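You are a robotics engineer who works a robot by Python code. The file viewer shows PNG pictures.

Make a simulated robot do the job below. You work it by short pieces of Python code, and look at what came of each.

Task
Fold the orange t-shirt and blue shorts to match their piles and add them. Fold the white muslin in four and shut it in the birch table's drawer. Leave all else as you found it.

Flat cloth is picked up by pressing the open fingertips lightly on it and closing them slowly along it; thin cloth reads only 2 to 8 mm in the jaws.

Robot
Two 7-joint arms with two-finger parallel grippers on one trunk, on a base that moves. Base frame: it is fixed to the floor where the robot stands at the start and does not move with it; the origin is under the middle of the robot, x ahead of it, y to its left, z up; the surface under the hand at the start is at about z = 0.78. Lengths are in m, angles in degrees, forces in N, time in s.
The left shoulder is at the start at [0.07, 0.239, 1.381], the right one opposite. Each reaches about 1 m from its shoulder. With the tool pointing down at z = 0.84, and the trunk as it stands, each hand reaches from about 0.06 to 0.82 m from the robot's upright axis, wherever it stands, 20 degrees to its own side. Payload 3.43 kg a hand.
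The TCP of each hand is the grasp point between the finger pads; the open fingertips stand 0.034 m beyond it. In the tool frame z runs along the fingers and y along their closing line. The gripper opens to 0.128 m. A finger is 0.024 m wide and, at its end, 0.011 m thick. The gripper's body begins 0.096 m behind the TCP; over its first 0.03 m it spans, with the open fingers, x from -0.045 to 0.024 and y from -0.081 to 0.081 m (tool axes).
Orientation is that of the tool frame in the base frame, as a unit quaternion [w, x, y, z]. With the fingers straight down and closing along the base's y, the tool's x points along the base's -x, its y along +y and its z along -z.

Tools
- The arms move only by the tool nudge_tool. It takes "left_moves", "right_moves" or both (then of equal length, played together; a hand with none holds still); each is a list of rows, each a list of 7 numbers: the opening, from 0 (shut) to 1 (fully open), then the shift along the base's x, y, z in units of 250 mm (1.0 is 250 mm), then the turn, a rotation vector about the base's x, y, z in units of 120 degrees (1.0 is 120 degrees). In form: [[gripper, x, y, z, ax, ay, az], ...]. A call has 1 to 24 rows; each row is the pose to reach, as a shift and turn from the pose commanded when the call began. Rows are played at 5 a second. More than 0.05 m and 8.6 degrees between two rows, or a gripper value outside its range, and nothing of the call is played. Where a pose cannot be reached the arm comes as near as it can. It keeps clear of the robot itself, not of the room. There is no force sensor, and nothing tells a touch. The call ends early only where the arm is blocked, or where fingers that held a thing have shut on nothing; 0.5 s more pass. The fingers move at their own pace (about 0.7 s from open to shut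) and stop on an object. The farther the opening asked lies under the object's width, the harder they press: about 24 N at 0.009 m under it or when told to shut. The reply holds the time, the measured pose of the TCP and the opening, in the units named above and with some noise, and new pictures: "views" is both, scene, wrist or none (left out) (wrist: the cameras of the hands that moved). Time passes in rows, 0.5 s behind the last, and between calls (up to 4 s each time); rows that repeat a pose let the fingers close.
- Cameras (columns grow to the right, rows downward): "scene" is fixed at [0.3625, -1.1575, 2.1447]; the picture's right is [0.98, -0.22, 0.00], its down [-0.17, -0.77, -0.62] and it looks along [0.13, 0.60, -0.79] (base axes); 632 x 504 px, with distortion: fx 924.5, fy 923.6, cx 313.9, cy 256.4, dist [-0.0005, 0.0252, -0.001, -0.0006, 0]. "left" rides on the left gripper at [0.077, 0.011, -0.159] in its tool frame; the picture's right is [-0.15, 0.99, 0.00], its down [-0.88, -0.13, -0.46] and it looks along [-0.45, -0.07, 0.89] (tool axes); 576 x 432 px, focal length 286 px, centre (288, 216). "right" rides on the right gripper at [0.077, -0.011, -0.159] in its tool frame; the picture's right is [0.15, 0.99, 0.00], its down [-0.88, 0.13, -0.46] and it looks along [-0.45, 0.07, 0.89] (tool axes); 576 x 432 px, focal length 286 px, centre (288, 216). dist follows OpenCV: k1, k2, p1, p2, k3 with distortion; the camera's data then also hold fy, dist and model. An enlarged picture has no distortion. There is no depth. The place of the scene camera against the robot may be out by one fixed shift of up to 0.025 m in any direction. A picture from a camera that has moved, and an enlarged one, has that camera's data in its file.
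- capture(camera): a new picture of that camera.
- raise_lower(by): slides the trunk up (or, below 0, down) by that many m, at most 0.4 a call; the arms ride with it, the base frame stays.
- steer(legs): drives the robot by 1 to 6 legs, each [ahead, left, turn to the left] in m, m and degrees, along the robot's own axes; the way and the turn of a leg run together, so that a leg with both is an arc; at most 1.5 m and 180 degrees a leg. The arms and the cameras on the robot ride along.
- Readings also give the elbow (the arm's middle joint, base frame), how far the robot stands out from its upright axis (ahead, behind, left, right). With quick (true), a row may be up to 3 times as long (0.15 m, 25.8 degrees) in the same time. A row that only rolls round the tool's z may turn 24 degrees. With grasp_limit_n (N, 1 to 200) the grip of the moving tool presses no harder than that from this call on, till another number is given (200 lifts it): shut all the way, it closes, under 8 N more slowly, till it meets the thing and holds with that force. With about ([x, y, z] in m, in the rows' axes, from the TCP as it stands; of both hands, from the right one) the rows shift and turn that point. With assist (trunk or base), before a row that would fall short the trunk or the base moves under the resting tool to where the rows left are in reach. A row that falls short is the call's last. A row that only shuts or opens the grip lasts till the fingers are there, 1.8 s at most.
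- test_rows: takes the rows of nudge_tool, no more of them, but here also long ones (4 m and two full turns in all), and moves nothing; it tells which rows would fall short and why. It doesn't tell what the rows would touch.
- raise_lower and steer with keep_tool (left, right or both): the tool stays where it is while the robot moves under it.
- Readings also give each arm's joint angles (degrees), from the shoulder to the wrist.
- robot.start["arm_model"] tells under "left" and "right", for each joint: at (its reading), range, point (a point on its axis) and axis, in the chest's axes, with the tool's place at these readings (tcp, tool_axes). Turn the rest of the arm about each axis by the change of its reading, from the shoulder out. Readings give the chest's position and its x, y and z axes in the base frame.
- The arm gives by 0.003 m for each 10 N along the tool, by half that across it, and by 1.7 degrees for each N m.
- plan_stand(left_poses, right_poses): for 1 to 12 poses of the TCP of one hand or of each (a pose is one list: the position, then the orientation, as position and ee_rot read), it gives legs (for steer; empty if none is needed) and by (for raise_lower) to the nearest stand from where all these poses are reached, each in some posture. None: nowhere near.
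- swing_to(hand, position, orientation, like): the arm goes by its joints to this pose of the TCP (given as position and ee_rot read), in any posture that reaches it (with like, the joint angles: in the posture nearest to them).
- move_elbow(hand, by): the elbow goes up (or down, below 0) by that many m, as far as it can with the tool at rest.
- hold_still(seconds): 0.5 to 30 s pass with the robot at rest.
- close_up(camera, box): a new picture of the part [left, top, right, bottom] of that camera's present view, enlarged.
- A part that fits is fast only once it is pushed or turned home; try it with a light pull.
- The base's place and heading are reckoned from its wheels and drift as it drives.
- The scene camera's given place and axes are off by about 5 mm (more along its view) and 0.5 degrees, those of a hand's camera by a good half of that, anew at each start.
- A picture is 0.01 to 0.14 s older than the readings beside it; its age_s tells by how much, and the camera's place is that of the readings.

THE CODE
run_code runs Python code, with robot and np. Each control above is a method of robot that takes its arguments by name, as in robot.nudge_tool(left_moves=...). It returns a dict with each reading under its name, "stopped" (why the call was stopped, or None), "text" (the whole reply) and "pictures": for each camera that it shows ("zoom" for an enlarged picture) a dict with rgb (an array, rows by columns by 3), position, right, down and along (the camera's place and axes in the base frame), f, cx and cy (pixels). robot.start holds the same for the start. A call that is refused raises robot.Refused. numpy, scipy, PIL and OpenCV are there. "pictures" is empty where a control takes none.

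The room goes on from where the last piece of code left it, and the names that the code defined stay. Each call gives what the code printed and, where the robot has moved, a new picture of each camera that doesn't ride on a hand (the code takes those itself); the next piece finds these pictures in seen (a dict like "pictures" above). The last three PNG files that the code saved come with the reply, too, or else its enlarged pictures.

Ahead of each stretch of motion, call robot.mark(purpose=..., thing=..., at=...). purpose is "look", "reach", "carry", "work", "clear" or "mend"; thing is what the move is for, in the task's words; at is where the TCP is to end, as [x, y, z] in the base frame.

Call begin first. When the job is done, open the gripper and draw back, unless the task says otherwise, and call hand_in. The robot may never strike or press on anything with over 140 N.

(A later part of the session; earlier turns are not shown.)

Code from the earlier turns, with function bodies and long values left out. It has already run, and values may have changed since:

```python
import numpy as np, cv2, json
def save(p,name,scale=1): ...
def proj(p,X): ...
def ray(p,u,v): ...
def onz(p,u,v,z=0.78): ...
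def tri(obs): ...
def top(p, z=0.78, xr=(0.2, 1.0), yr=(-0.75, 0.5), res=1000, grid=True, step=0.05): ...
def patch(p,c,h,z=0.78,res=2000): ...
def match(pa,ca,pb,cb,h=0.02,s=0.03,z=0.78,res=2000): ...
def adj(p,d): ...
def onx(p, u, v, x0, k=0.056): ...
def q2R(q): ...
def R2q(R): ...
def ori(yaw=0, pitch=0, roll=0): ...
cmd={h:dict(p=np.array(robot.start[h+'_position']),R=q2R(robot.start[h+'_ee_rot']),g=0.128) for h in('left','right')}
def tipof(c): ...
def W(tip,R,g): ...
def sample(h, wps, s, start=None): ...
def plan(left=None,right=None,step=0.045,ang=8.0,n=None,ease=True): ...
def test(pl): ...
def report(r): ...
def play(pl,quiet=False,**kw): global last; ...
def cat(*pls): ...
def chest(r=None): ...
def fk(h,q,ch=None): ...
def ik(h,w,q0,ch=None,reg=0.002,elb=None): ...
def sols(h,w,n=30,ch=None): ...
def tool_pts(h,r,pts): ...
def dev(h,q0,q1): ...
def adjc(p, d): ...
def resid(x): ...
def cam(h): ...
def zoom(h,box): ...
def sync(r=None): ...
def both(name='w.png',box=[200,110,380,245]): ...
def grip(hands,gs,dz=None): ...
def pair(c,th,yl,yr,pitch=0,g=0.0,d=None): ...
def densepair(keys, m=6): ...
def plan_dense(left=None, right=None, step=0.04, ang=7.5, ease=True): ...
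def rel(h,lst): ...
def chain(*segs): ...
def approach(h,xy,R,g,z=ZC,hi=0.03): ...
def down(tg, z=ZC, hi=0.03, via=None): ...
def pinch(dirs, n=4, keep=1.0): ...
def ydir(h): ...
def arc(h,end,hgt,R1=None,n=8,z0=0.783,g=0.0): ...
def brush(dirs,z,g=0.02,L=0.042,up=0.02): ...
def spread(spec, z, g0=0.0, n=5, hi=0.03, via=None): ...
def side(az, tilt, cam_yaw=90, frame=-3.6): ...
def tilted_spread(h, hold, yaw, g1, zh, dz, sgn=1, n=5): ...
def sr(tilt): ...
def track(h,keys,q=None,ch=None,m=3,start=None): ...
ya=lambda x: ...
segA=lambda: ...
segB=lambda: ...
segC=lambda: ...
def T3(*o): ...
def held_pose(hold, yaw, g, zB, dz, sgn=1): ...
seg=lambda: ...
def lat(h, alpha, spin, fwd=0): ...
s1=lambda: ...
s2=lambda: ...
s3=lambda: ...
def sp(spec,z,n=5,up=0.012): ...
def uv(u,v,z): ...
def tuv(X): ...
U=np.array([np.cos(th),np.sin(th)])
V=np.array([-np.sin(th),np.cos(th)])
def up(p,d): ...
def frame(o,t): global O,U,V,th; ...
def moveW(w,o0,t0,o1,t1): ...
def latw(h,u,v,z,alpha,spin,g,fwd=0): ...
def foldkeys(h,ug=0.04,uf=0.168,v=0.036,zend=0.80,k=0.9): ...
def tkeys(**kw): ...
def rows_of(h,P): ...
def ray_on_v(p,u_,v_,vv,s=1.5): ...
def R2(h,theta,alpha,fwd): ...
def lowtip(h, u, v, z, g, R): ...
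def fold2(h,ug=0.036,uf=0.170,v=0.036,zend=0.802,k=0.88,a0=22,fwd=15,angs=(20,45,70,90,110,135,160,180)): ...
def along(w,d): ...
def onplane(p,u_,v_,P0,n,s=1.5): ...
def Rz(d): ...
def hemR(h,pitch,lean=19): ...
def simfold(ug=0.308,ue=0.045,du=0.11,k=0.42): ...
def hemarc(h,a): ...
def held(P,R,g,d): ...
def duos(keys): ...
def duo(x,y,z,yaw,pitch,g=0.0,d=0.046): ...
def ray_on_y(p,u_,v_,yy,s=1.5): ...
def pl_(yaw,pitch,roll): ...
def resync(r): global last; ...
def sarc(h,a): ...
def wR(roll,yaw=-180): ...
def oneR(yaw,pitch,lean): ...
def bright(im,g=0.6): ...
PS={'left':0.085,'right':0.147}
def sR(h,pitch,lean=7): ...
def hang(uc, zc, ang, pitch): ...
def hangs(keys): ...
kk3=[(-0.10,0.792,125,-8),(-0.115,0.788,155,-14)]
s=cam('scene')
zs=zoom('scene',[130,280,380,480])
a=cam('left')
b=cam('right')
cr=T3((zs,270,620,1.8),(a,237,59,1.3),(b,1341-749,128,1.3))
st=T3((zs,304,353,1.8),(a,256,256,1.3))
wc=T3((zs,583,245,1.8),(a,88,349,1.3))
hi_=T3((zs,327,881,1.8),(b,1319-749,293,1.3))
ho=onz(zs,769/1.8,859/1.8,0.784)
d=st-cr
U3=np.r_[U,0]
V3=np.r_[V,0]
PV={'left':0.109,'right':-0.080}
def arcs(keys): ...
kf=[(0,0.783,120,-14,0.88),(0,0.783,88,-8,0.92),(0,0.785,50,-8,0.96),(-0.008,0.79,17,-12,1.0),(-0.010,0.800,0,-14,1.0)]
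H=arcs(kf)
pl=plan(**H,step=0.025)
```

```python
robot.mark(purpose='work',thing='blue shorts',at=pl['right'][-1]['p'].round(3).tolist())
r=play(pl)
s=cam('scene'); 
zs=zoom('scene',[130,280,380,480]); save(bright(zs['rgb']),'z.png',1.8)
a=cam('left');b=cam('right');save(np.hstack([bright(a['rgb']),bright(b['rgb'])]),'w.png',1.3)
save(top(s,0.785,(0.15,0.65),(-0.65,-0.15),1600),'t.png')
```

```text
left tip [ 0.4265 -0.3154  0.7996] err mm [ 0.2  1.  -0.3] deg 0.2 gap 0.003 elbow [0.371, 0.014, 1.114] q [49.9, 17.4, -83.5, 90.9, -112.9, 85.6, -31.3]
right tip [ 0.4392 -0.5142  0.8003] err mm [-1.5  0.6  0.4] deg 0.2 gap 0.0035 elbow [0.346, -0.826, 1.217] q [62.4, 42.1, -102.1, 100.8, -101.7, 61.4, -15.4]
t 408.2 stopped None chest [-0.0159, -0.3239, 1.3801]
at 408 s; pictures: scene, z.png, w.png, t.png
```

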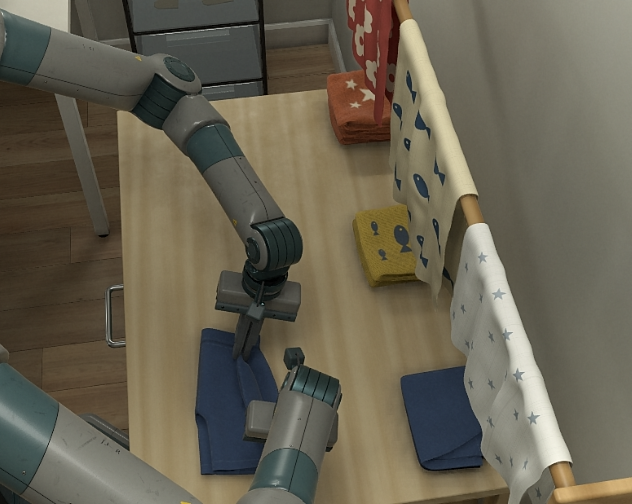

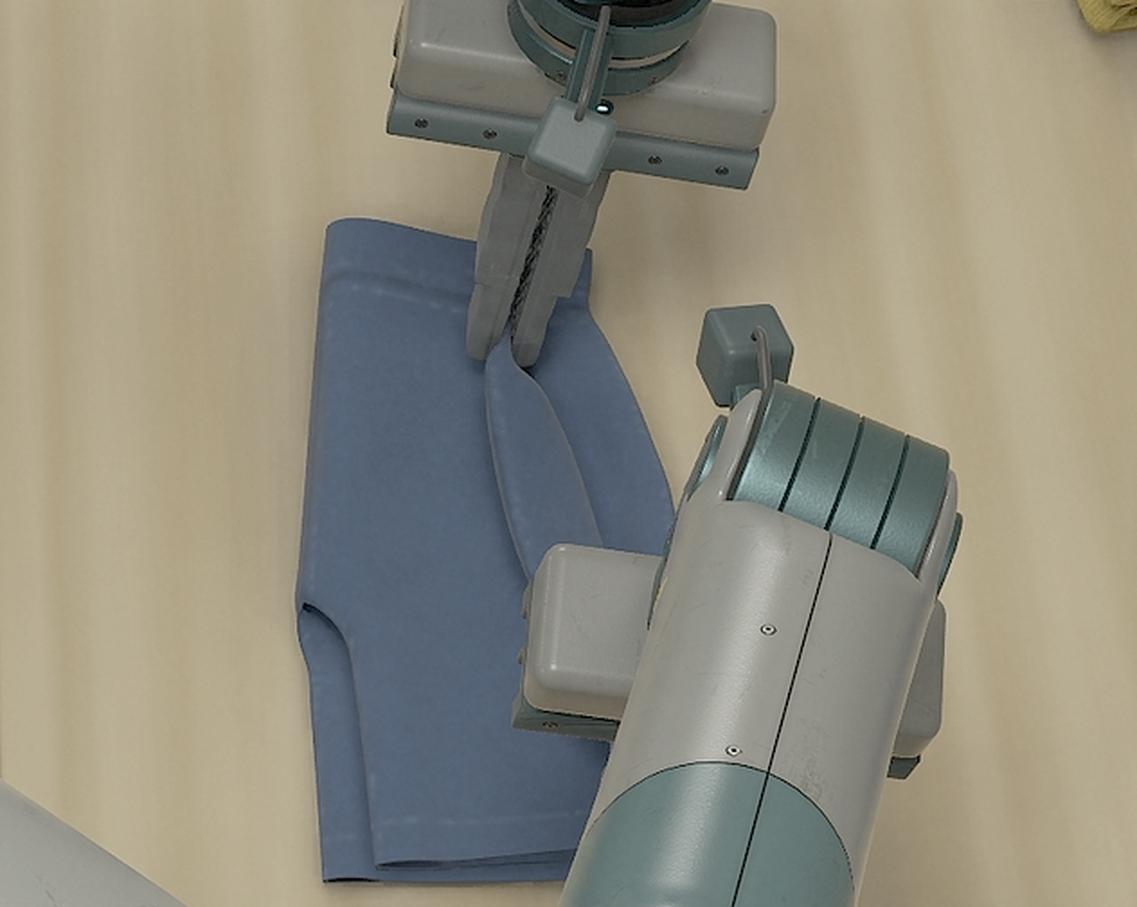

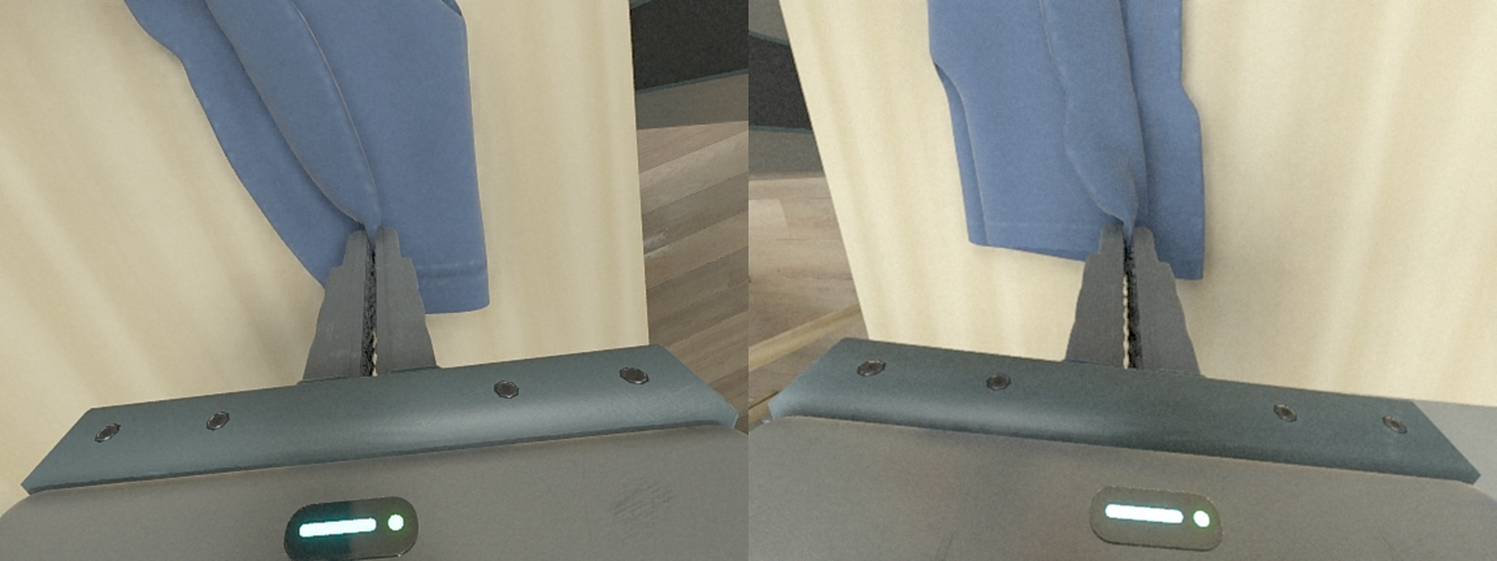

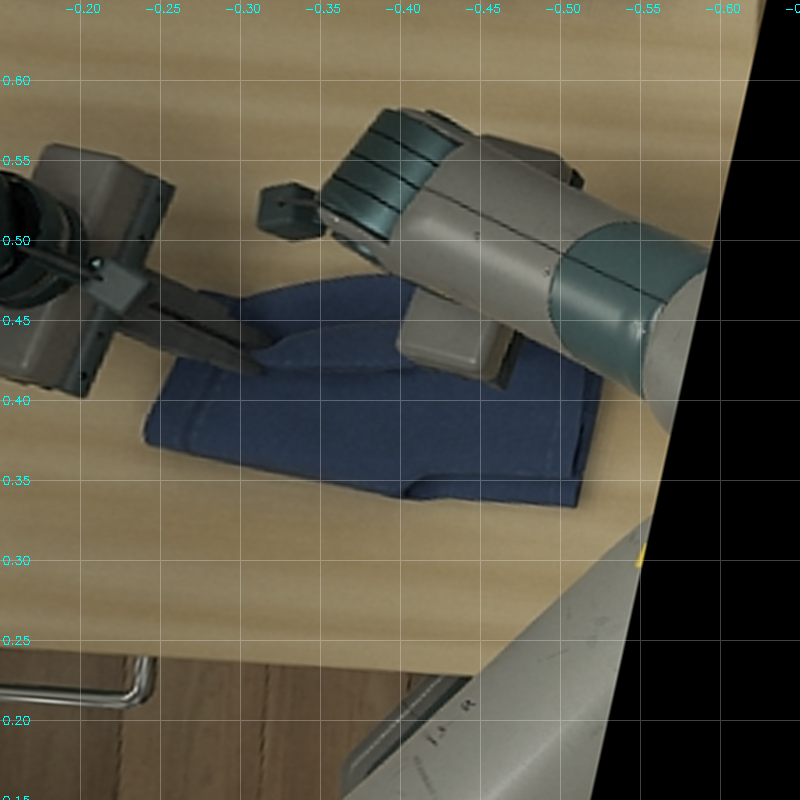

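```python
dU={'left':-0.008,'right':-0.016}
T0={h:tipof(cmd[h]) for h in PV}
pl=plan(**{h:[W(T0[h]+U3*dU[h]*0.7+[0,0,0.012],sR(h,-14),0),W(T0[h]+U3*dU[h]-V3*0.002+[0,0,-0.003],sR(h,-14),0)] for h in PV},n=4)
robot.mark(purpose='work',thing='blue shorts',at=pl['right'][-1]['p'].round(3).tolist())
r=play(pl)
zs=zoom('scene',[130,280,380,480]); save(bright(zs['rgb']),'z.png',1.8)
a=cam('left');b=cam('right');save(np.hstack([bright(a['rgb']),bright(b['rgb'])]),'w.png',1.3)
```

```text
left tip [ 0.4185 -0.3151  0.7966] err mm [ 0.5  1.3 -0.3] deg 0.2 gap 0.003 elbow [0.368, 0.016, 1.111] q [49.4, 17.7, -83.9, 92.0, -113.5, 85.4, -30.4]
right tip [ 0.4243 -0.5121  0.798 ] err mm [-0.2  0.7  1. ] deg 0.3 gap 0.0035 elbow [0.344, -0.828, 1.217] q [62.4, 42.5, -103.4, 102.6, -102.5, 60.5, -13.8]
t 409.8 stopped None chest [-0.0161, -0.3238, 1.3799]
at 411 s; pictures: scene, z.png, w.png
```

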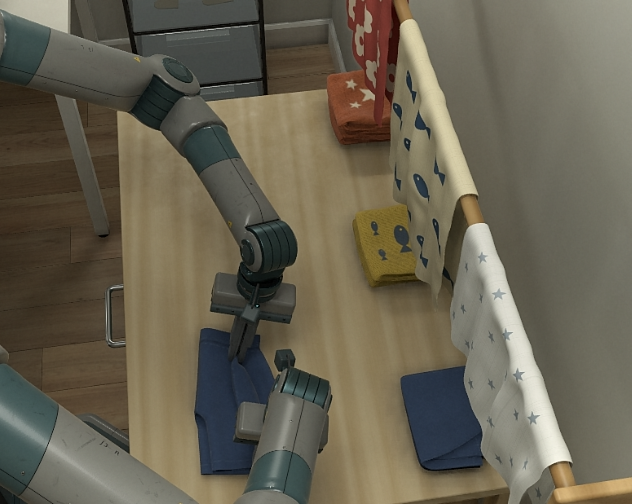

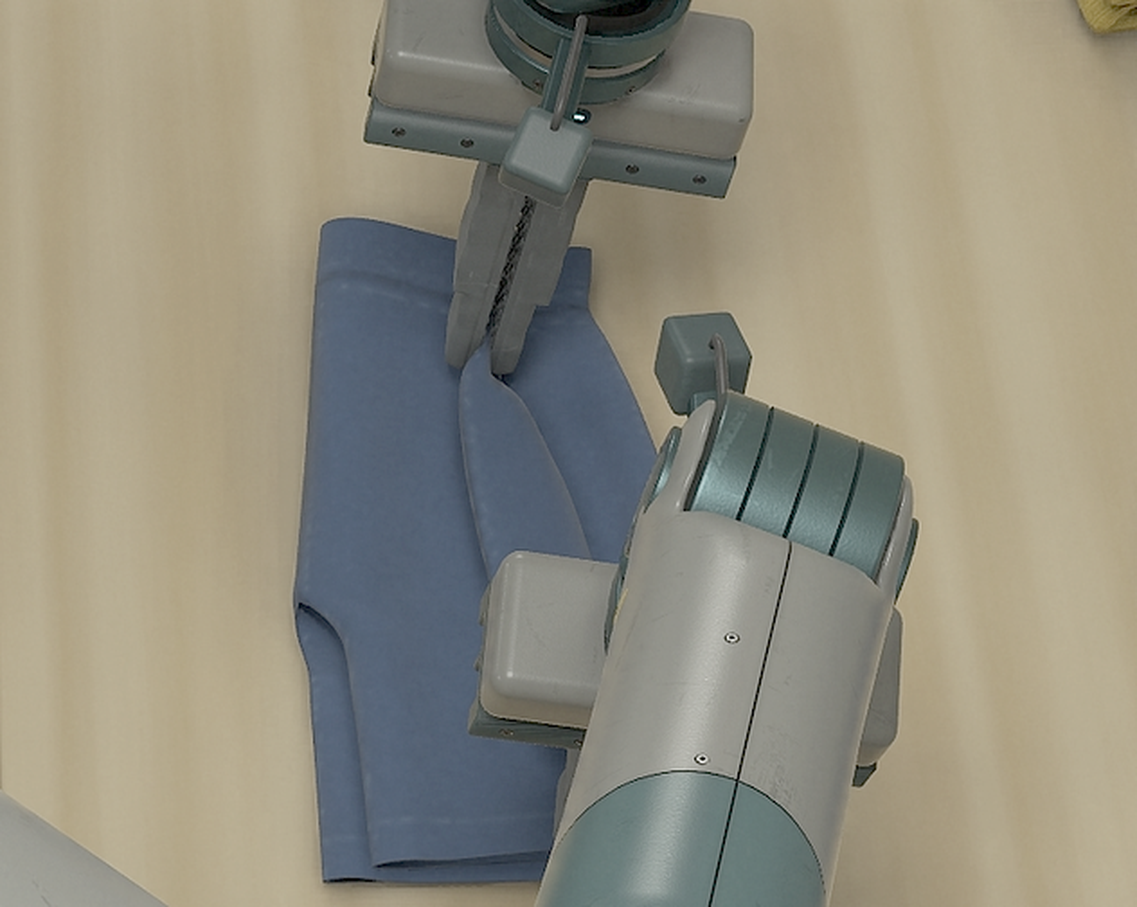

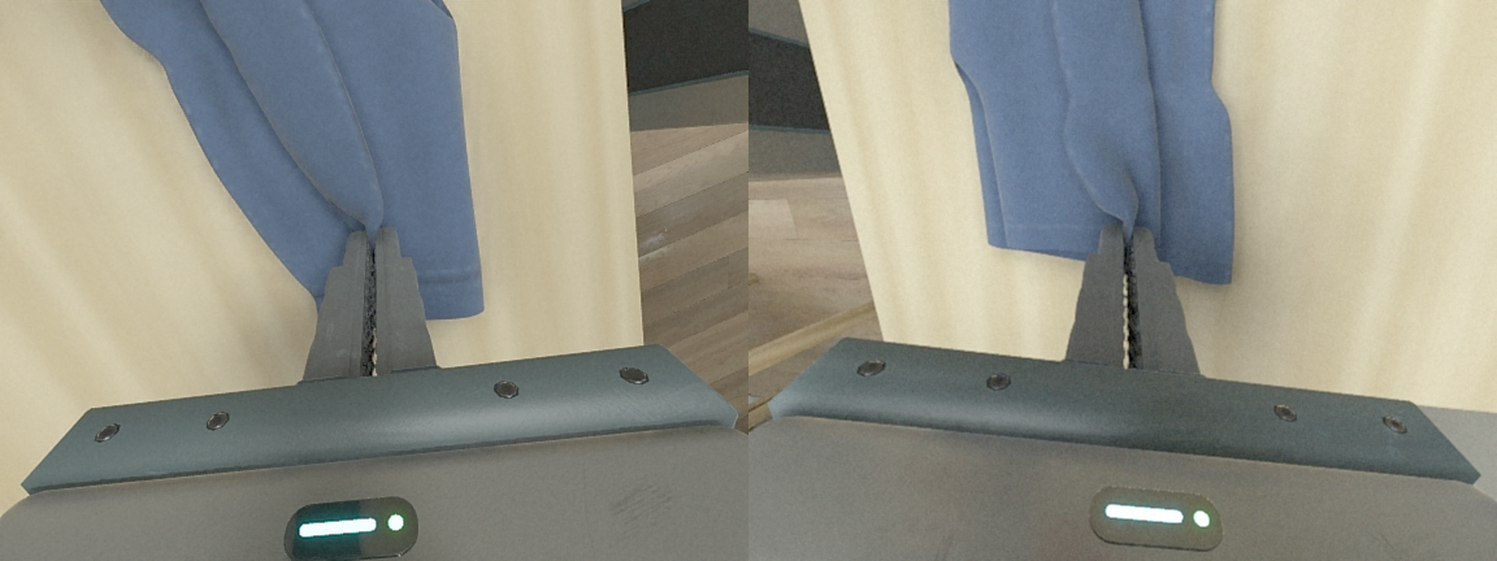

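```python
PS0=dict(PS)
PS={'left':0.078,'right':0.131}
PV={'left':0.107,'right':-0.084}
kf=[(0,0.785,45,-10,1.0),(0,0.783,85,-6,1.02),(-0.003,0.785,48,-8,0.96),(-0.009,0.79,17,-12,0.98),(-0.010,0.798,0,-14,1.0)]
H=arcs(kf); print([[tuv(tipof(w)).round(3) for w in H[h]] for h in H])
pl=plan(**H,step=0.03); r=test(pl)
if 'every row' in r['text']:
    robot.mark(purpose='mend',thing='blue shorts',at=pl['right'][-1]['p'].round(3).tolist())
    r=play(pl)
    zs=zoom('scene',[130,280,380,480]); save(bright(zs['rgb']),'z.png',1.8)
    a=cam('left');b=cam('right');save(np.hstack([bright(a['rgb']),bright(b['rgb'])]),'w.png',1.3)
```

```text
[[array([0.055, 0.107, 0.84 ]), array([0.007, 0.107, 0.862]), array([0.047, 0.107, 0.841]), array([0.064, 0.107, 0.812]), array([0.068, 0.107, 0.798])], [array([ 0.093, -0.084,  0.878]), array([ 0.012, -0.084,  0.916]), array([ 0.081, -0.084,  0.878]), array([ 0.114, -0.084,  0.828]), array([ 0.121, -0.084,  0.798])]]
13 rows: every row is in reach
left tip [ 0.4194 -0.3154  0.7982] err mm [0.5 1.3 0.3] deg 0.1 gap 0.003 elbow [0.37, 0.015, 1.114] q [49.8, 17.6, -84.2, 91.8, -113.1, 85.2, -30.5]
right tip [ 0.4237 -0.5141  0.7991] err mm [-0.2  0.7  1.1] deg 0.2 gap 0.0035 elbow [0.343, -0.829, 1.218] q [62.2, 42.7, -103.2, 102.7, -102.8, 60.8, -13.7]
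t 416.8 stopped None chest [-0.0159, -0.3239, 1.3812]
at 417 s; pictures: scene, z.png, w.png
```

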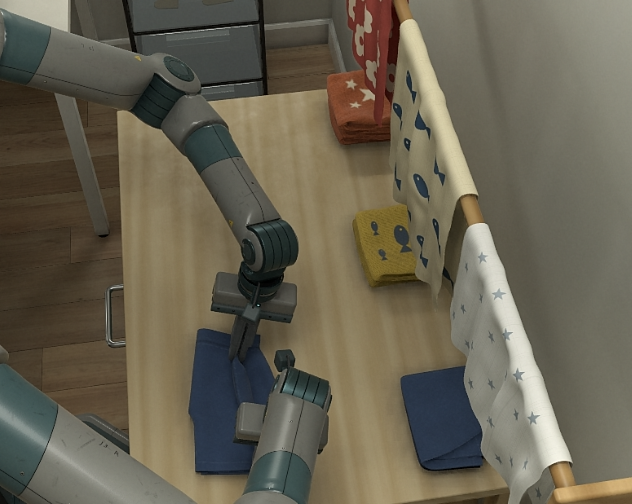

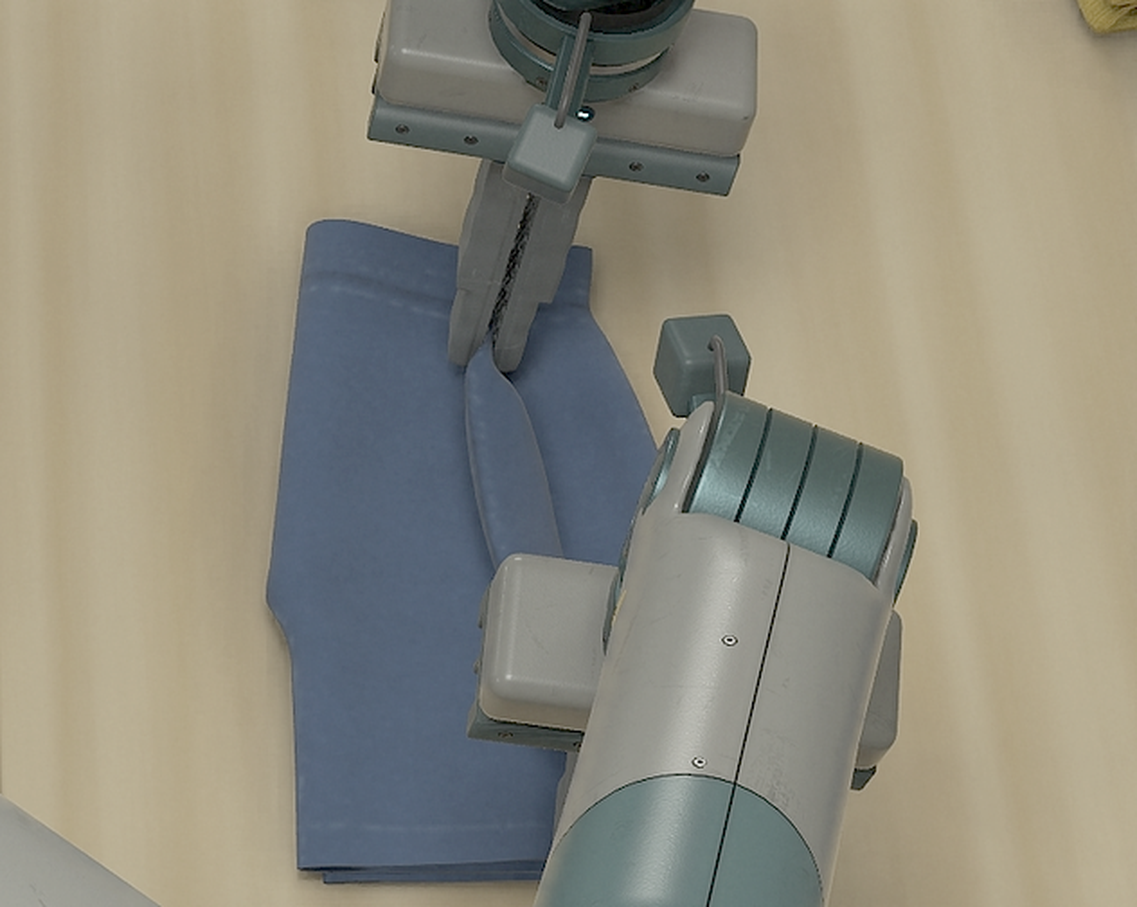

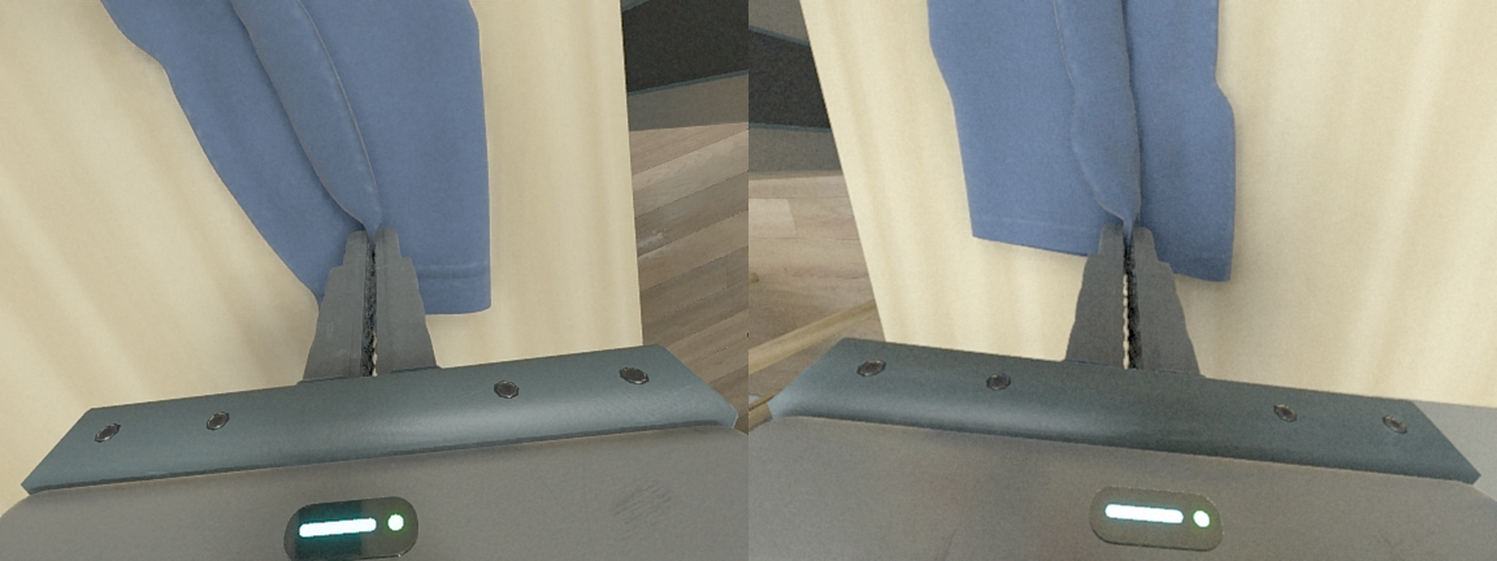

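```python
dU={'left':0.005,'right':0.010}
T0={h:tipof(cmd[h])+U3*dU[h] for h in PV}
def rel():
    out={}
    for h in PV:
        R=sR(h,-14); out[h]=[W(T0[h]-U3*dU[h]/2,R,0),W(T0[h],R,0)]
        for g in(0.012,0.028,0.045): out[h].append(W(T0[h]+U3*g/2+[0,0,0.002+g*0.1],R,g))
    return out
pl=chain(rel,lambda:plan(left=[W(T0['left']+U3*0.035+[0,0,0.04],sR('left',-10),0.06),W([0.42,-0.16,0.93],sR('left',0),0.06)],
                          right=[W(T0['right']+U3*0.035+[0,0,0.04],sR('right',-10),0.06),W([0.50,-0.52,0.93],sR('right',-5),0.06)]))
r=test(pl)
if 'every row' in r['text']:
    robot.mark(purpose='clear',thing='blue shorts',at=pl['right'][-1]['p'].round(3).tolist())
    r=play(pl)
    zs=zoom('scene',[130,280,380,480]); save(bright(zs['rgb']),'z.png',1.8)
    a=cam('left');b=cam('right');save(np.hstack([bright(a['rgb']),bright(b['rgb'])]),'w.png',1.3)
    s=cam('scene');save(top(s,0.787,(0.2,0.7),(-0.65,-0.15),1600),'t.png')
```

```text
12 rows: every row is in reach
left tip [ 0.4202 -0.1581  0.93  ] err mm [ 0.4  2.  -0. ] deg 0.3 gap 0.0597 elbow [0.318, 0.196, 1.196] q [54.3, 44.7, -77.3, 124.9, -114.6, 86.8, -27.4]
right tip [ 0.4999 -0.5189  0.9304] err mm [0.  1.  0.4] deg 0.3 gap 0.0597 elbow [0.36, -0.845, 1.293] q [75.1, 45.4, -99.0, 110.1, -100.6, 69.3, -10.0]
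t 420.2 stopped None chest [-0.0162, -0.3227, 1.3809]
at 420 s; pictures: scene, z.png, w.png, t.png
```

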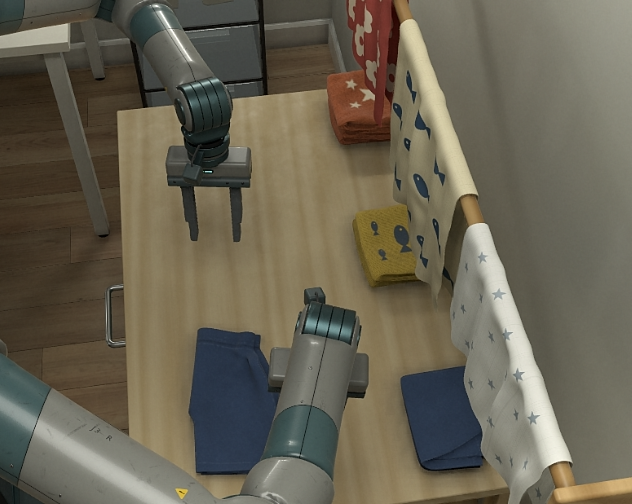

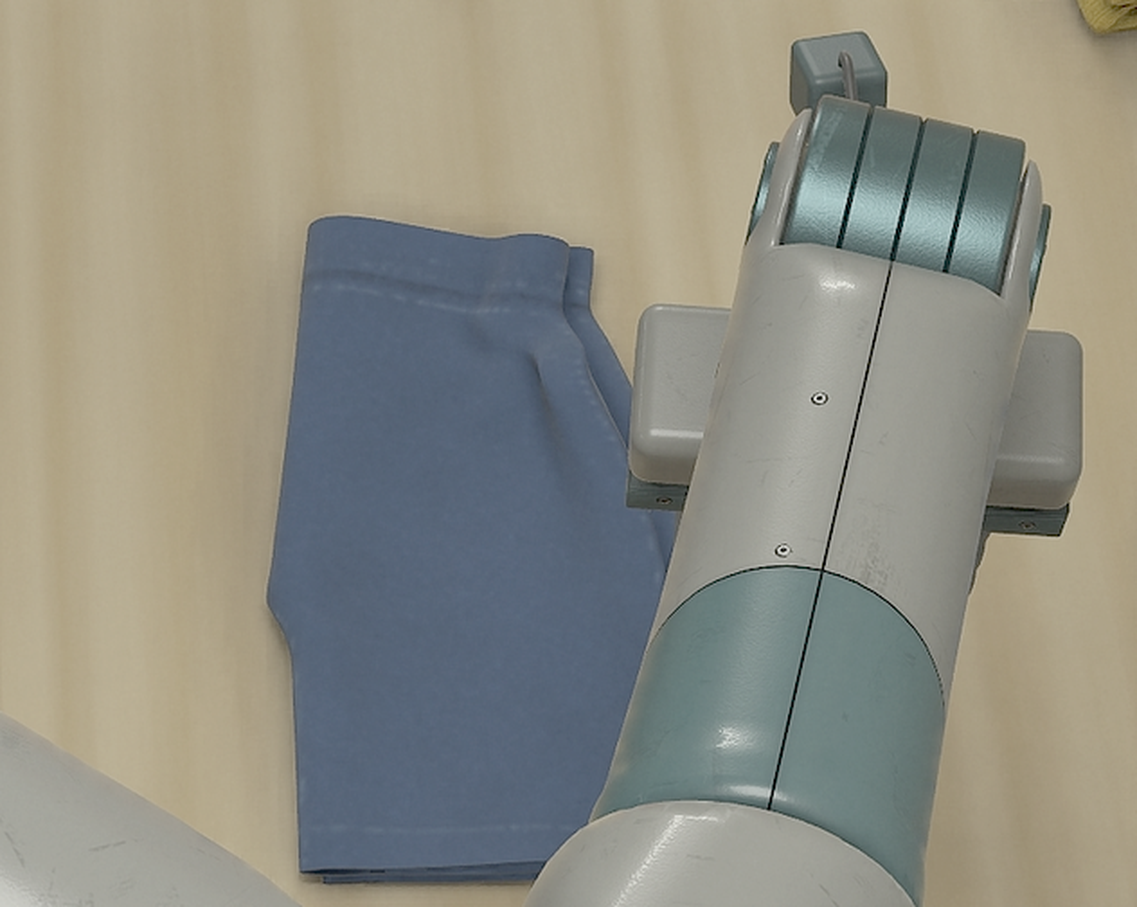

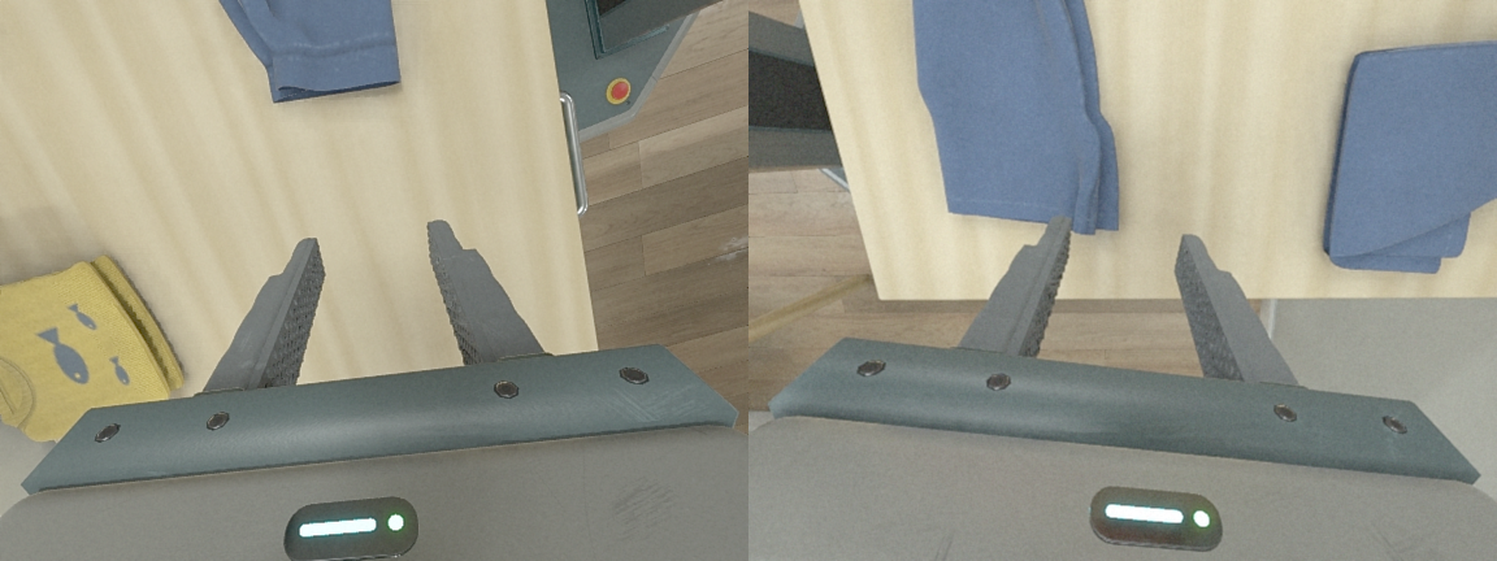

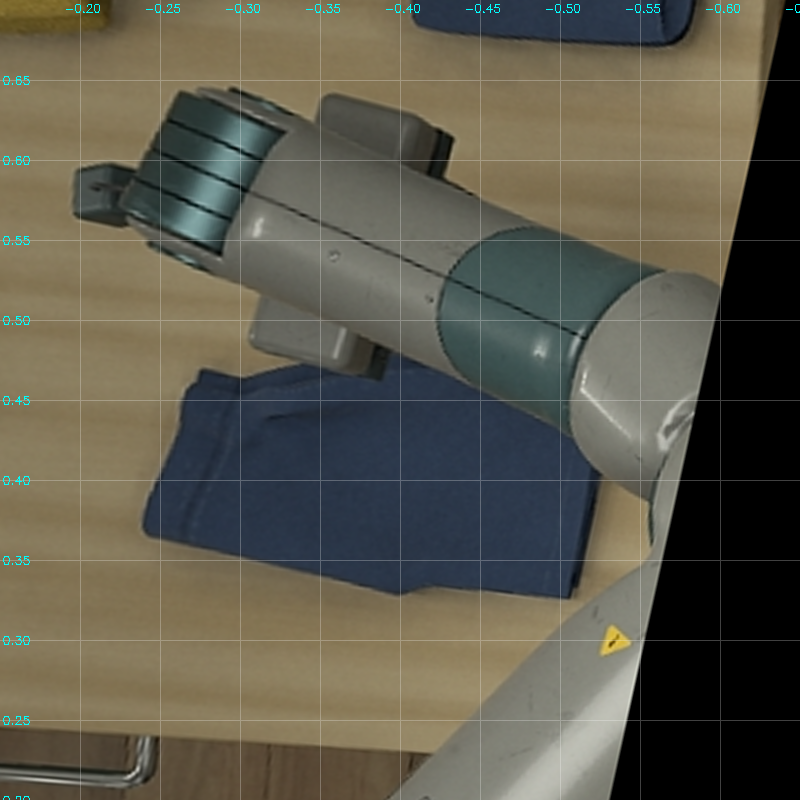

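```python
zb=zoom('right',[100,0,340,190]); za=zoom('left',[150,0,330,100])
save(np.hstack([bright(za['rgb']),bright(zb['rgb'])]),'w.png',1.4)
save(top(b,0.787,(0.25,0.9),(-0.65,-0.35),1700),'t.png')
```

```text
at 420 s; pictures: w.png, t.png
```

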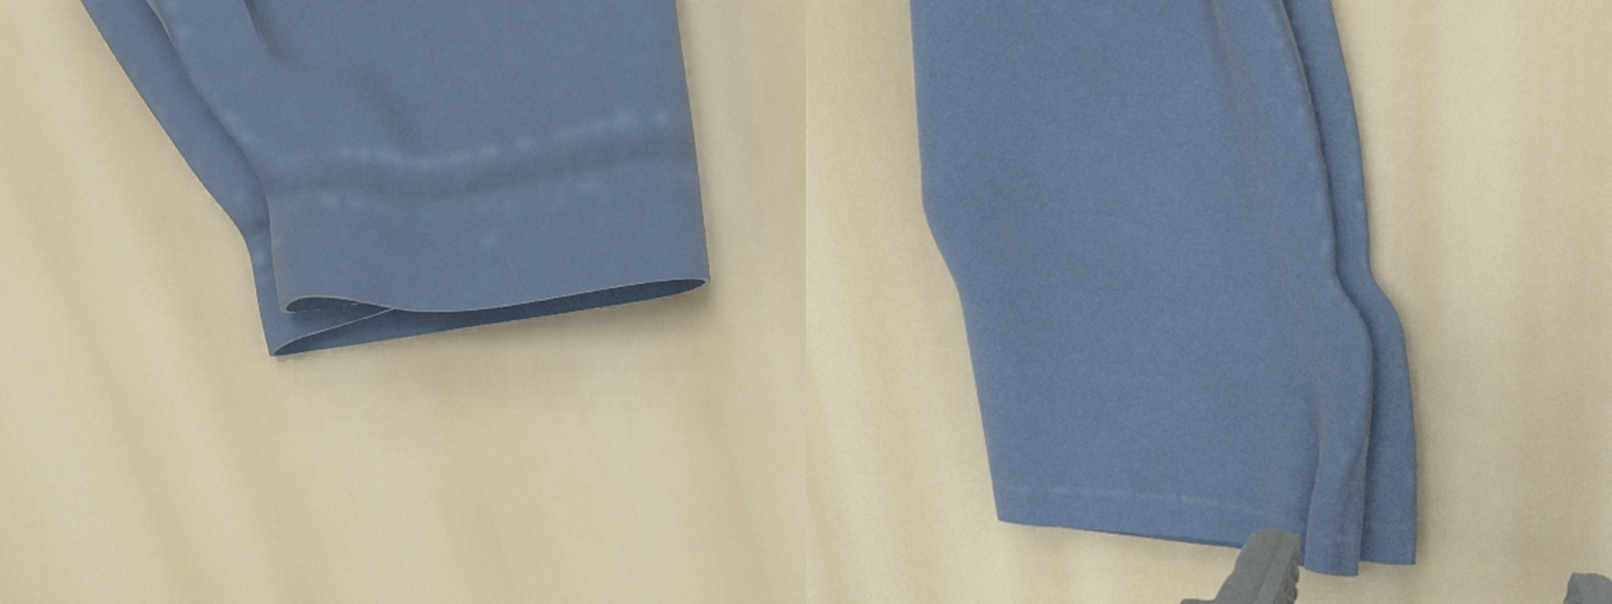

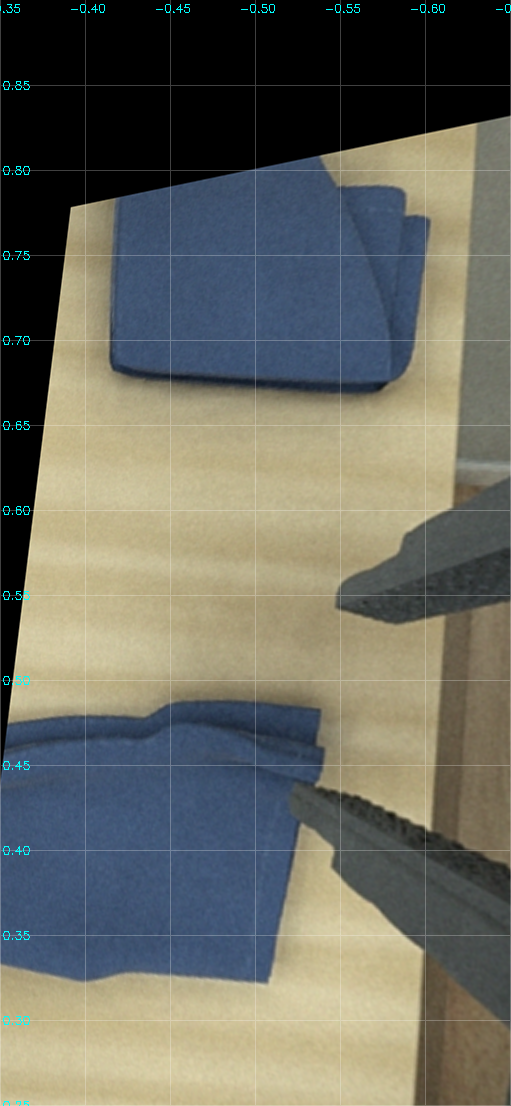

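```python
Pp=uv(0.078,0.004,0.782); print(np.round(Pp,4))
Rp=ori(-14,0,0)
for lean in (20,30,40):
    ks=[W([*Pp[:2],0.83],Rp,0.064),W(Pp,Rp,0.064),W([*Pp[:2],0.90],Rp,0),W([0.47,-0.45,0.96],oneR(35,15,lean*0.3),0),W([0.60,-0.485,0.96],oneR(5,50,lean*0.8),0),W([0.785,-0.502,0.935],oneR(-3.5,66,lean),0),W([0.75,-0.50,0.87],oneR(-3.5,64,lean),0),W([0.70,-0.497,0.825],oneR(-3.5,58,lean),0)]
    print(lean); tkeys(right=ks)
print(oneR(-3.5,60,30).as_matrix().round(2))
```

```text
[ 0.4037 -0.419   0.782 ]
20
every row is in reach
30
every row is in reach
40
every row is in reach
[[-0.38  0.5   0.78]
 [ 0.89 -0.03  0.45]
 [ 0.25  0.87 -0.43]]
at 420 s; pictures: scene
```

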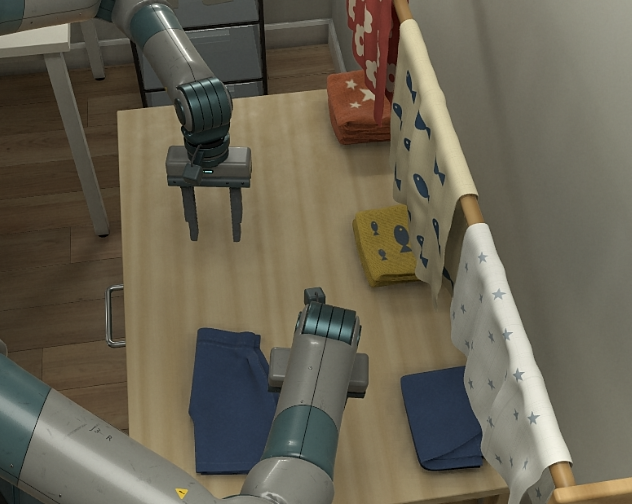

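```python
def pathS(lean):
    Rp=oneR(76,0,lean)
    return [W([*Pp[:2],0.83],Rp,0.064),W(Pp,Rp,0.064),W([*Pp[:2],0.88],Rp,0),W([0.45,-0.44,0.95],oneR(50,5,lean),0),W([0.52,-0.47,0.96],oneR(20,25,lean),0),W([0.61,-0.49,0.96],oneR(2,50,lean),0),W([0.70,-0.497,0.95],oneR(-3.5,62,lean),0),W([0.785,-0.502,0.935],oneR(-3.5,64,lean),0),W([0.75,-0.50,0.87],oneR(-3.5,60,lean),0),W([0.70,-0.497,0.825],oneR(-3.5,50,lean),0),W([0.62,-0.497,0.87],oneR(-3.5,50,lean),0)]
print((oneR(76,0,0)*ori(-14).inv()).magnitude())
for lean in (0,8,14,20):
    print(lean); tkeys(right=pathS(lean))
```

```text
3.330669073875469e-16
0
right hand would fall short: row 6, 7, 8, 9, 10, 11 (row 6: joint 5 at its end (1 is at the shoulder); short by 0.02 m and 8.0 degrees; another posture of the arm reaches the last pose; with assist the robot looks for a place from which the rows are in reach)
8
right hand would fall short: row 6, 7, 8, 9, 10, 11 (row 6: joint 5 at its end (1 is at the shoulder); short by 0.018 m and 7.0 degrees; another posture of the arm reaches the last pose; with assist the robot looks for a place from which the rows are in reach)
14
right hand would fall short: row 7, 8, 9, 10, 11 (row 7: joint 5 at its end (1 is at the shoulder); short by 0.075 m and 12.0 degrees; another posture of the arm reaches the last pose; with assist the robot looks for a place from which the rows are in reach)
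20
every row is in reach
at 420 s; pictures: scene
```

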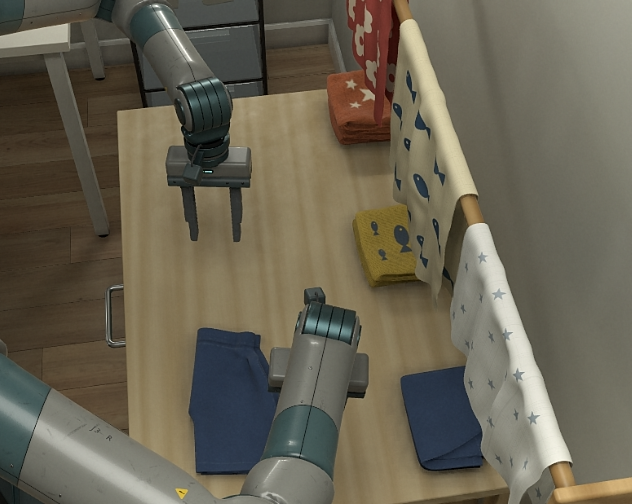

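```python
_=track('right',pathS(24))
ks=pathS(24)
pl=plan(right=[W([0.45,-0.46,0.90],oneR(30,0,15),0.064)]+ks); print(len(pl['right'])); r=test(pl)
```

```text
r [ 0.4  -0.42  0.83] [  66.   28. -104.   96.  -90.   71. -100.] 0.0 elb [ 0.4  -0.74  1.21] wr [ 0.51 -0.45  1.08] d 0.56
r [ 0.4  -0.42  0.78] [  62.   26. -105.   90.  -92.   68. -103.] 0.0 elb [ 0.4  -0.72  1.19] wr [ 0.51 -0.45  1.03] d 0.59
r [ 0.4  -0.42  0.88] [  70.   30. -102.  102.  -88.   74.  -96.] 0.0 elb [ 0.41 -0.75  1.24] wr [ 0.51 -0.45  1.13] d 0.54
r [ 0.45 -0.44  0.95] [ 73.  42. -96. 108. -85.  67. -79.] 0.0 elb [ 0.37 -0.82  1.28] wr [ 0.52 -0.53  1.2 ] d 0.51
r [ 0.52 -0.47  0.96] [  64.   55.  -89.  118. -112.   45.  -51.] 0.0 elb [ 0.29 -0.89  1.26] wr [ 0.46 -0.61  1.18] d 0.46
r [ 0.61 -0.49  0.96] [  40.   53.  -70.  117. -163.   40.  -23.] 0.0 elb [ 0.24 -0.88  1.17] wr [ 0.42 -0.61  1.12] d 0.46
r [ 0.7  -0.5   0.95] [  19.   33.  -35.  103. -163.   36.  -54.] 0.0 elb [ 0.19 -0.78  1.04] wr [ 0.48 -0.59  1.07] d 0.53
r [ 0.78 -0.5   0.94] [  29.   30.  -41.   85. -157.   26.  -59.] 0.0 elb [ 0.26 -0.76  1.06] wr [ 0.56 -0.6   1.04] d 0.61
r [ 0.75 -0.5   0.87] [  25.   29.  -41.   83. -158.   24.  -59.] 0.0 elb [ 0.23 -0.75  1.04] wr [ 0.53 -0.6   0.99] d 0.62
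r [ 0.7  -0.5   0.82] [  23.   31.  -43.   86. -153.   31.  -57.] 0.0 elb [ 0.22 -0.76  1.04] wr [ 0.5  -0.6   0.98] d 0.61
r [ 0.62 -0.5   0.87] [  13.   36.  -38.  106. -160.   41.  -51.] 0.0 elb [ 0.15 -0.8   1.04] wr [ 0.42 -0.6   1.03] d 0.52
37
37 rows: every row is in reach
at 420 s; pictures: scene
```

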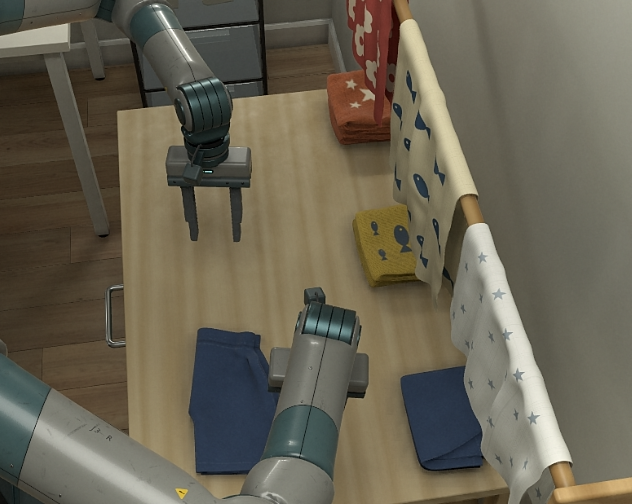

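```python
LS=24; Rp=oneR(76,0,LS); Pp=uv(0.070,0.004,0.785)
pl=down({'right':(Pp[:2],Rp,0.066,0.785)},via={'right':[W([0.445,-0.46,0.89],oneR(35,0,16),0.066)]})
r=test(pl)
if 'every row' in r['text']:
    robot.mark(purpose='reach',thing='blue shorts',at=pl['right'][-1]['p'].round(3).tolist())
    r=play(pl)
    zs=zoom('scene',[130,280,380,480]); save(bright(zs['rgb']),'z.png',1.5)
    b=cam('right');save(bright(b['rgb']),'w.png',1.6)
```

```text
15 rows: every row is in reach
left tip [ 0.4197 -0.1579  0.93  ] err mm [-0.2  2.3 -0. ] deg 0.4 gap 0.0597 elbow [0.318, 0.195, 1.196] q [54.3, 44.7, -77.3, 124.9, -114.6, 86.8, -27.4]
right tip [ 0.3948 -0.4156  0.789 ] err mm [-1.   1.5  3.9] deg 0.3 gap 0.0656 elbow [0.402, -0.724, 1.198] q [64.1, 26.3, -107.7, 92.7, -91.0, 66.1, -100.4]
t 423.6 stopped None chest [-0.0174, -0.3221, 1.3805]
at 424 s; pictures: scene, z.png, w.png
```

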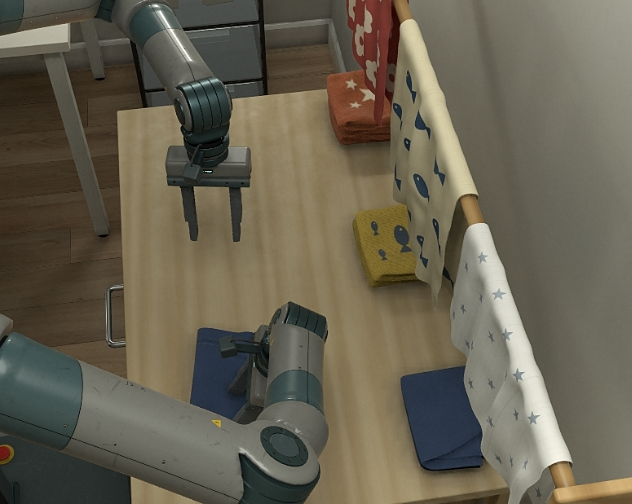

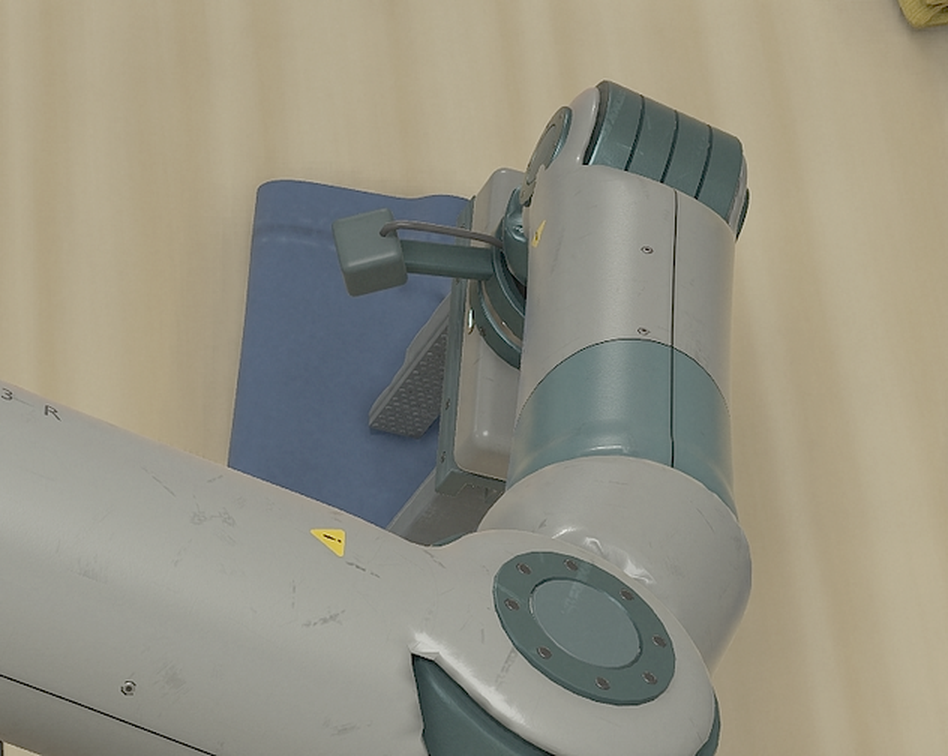

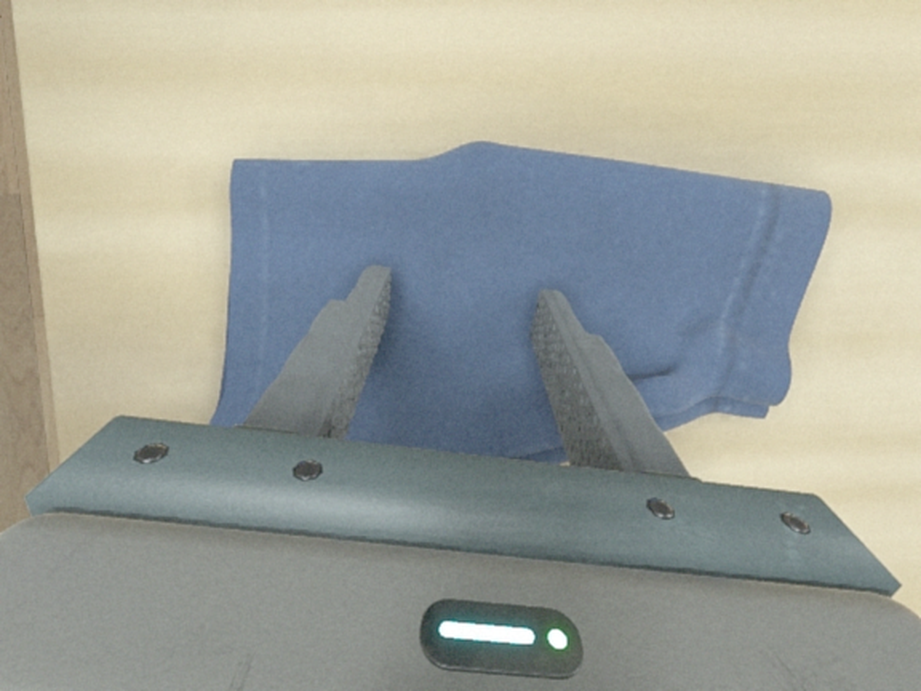

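```python
robot.mark(purpose='work',thing='blue shorts',at=cmd['right']['p'].round(3).tolist())
r=play(pinch({'right':None},n=7))
zs=zoom('scene',[130,280,380,480]); save(bright(zs['rgb']),'z.png',1.5)
b=cam('right');save(bright(b['rgb']),'w.png',1.6)
```

```text
left tip [ 0.4198 -0.1583  0.9294] err mm [-0.1  1.9 -0.6] deg 0.3 gap 0.0597 elbow [0.319, 0.195, 1.196] q [54.3, 44.6, -77.3, 124.8, -114.6, 86.8, -27.4]
right tip [ 0.3952 -0.4149  0.7892] err mm [-0.5  2.2  4.1] deg 0.3 gap 0.0084 elbow [0.403, -0.723, 1.198] q [64.1, 26.2, -107.6, 92.6, -90.8, 66.3, -100.8]
t 431.2 stopped None chest [-0.0171, -0.3221, 1.3803]
at 431 s; pictures: scene, z.png, w.png
```

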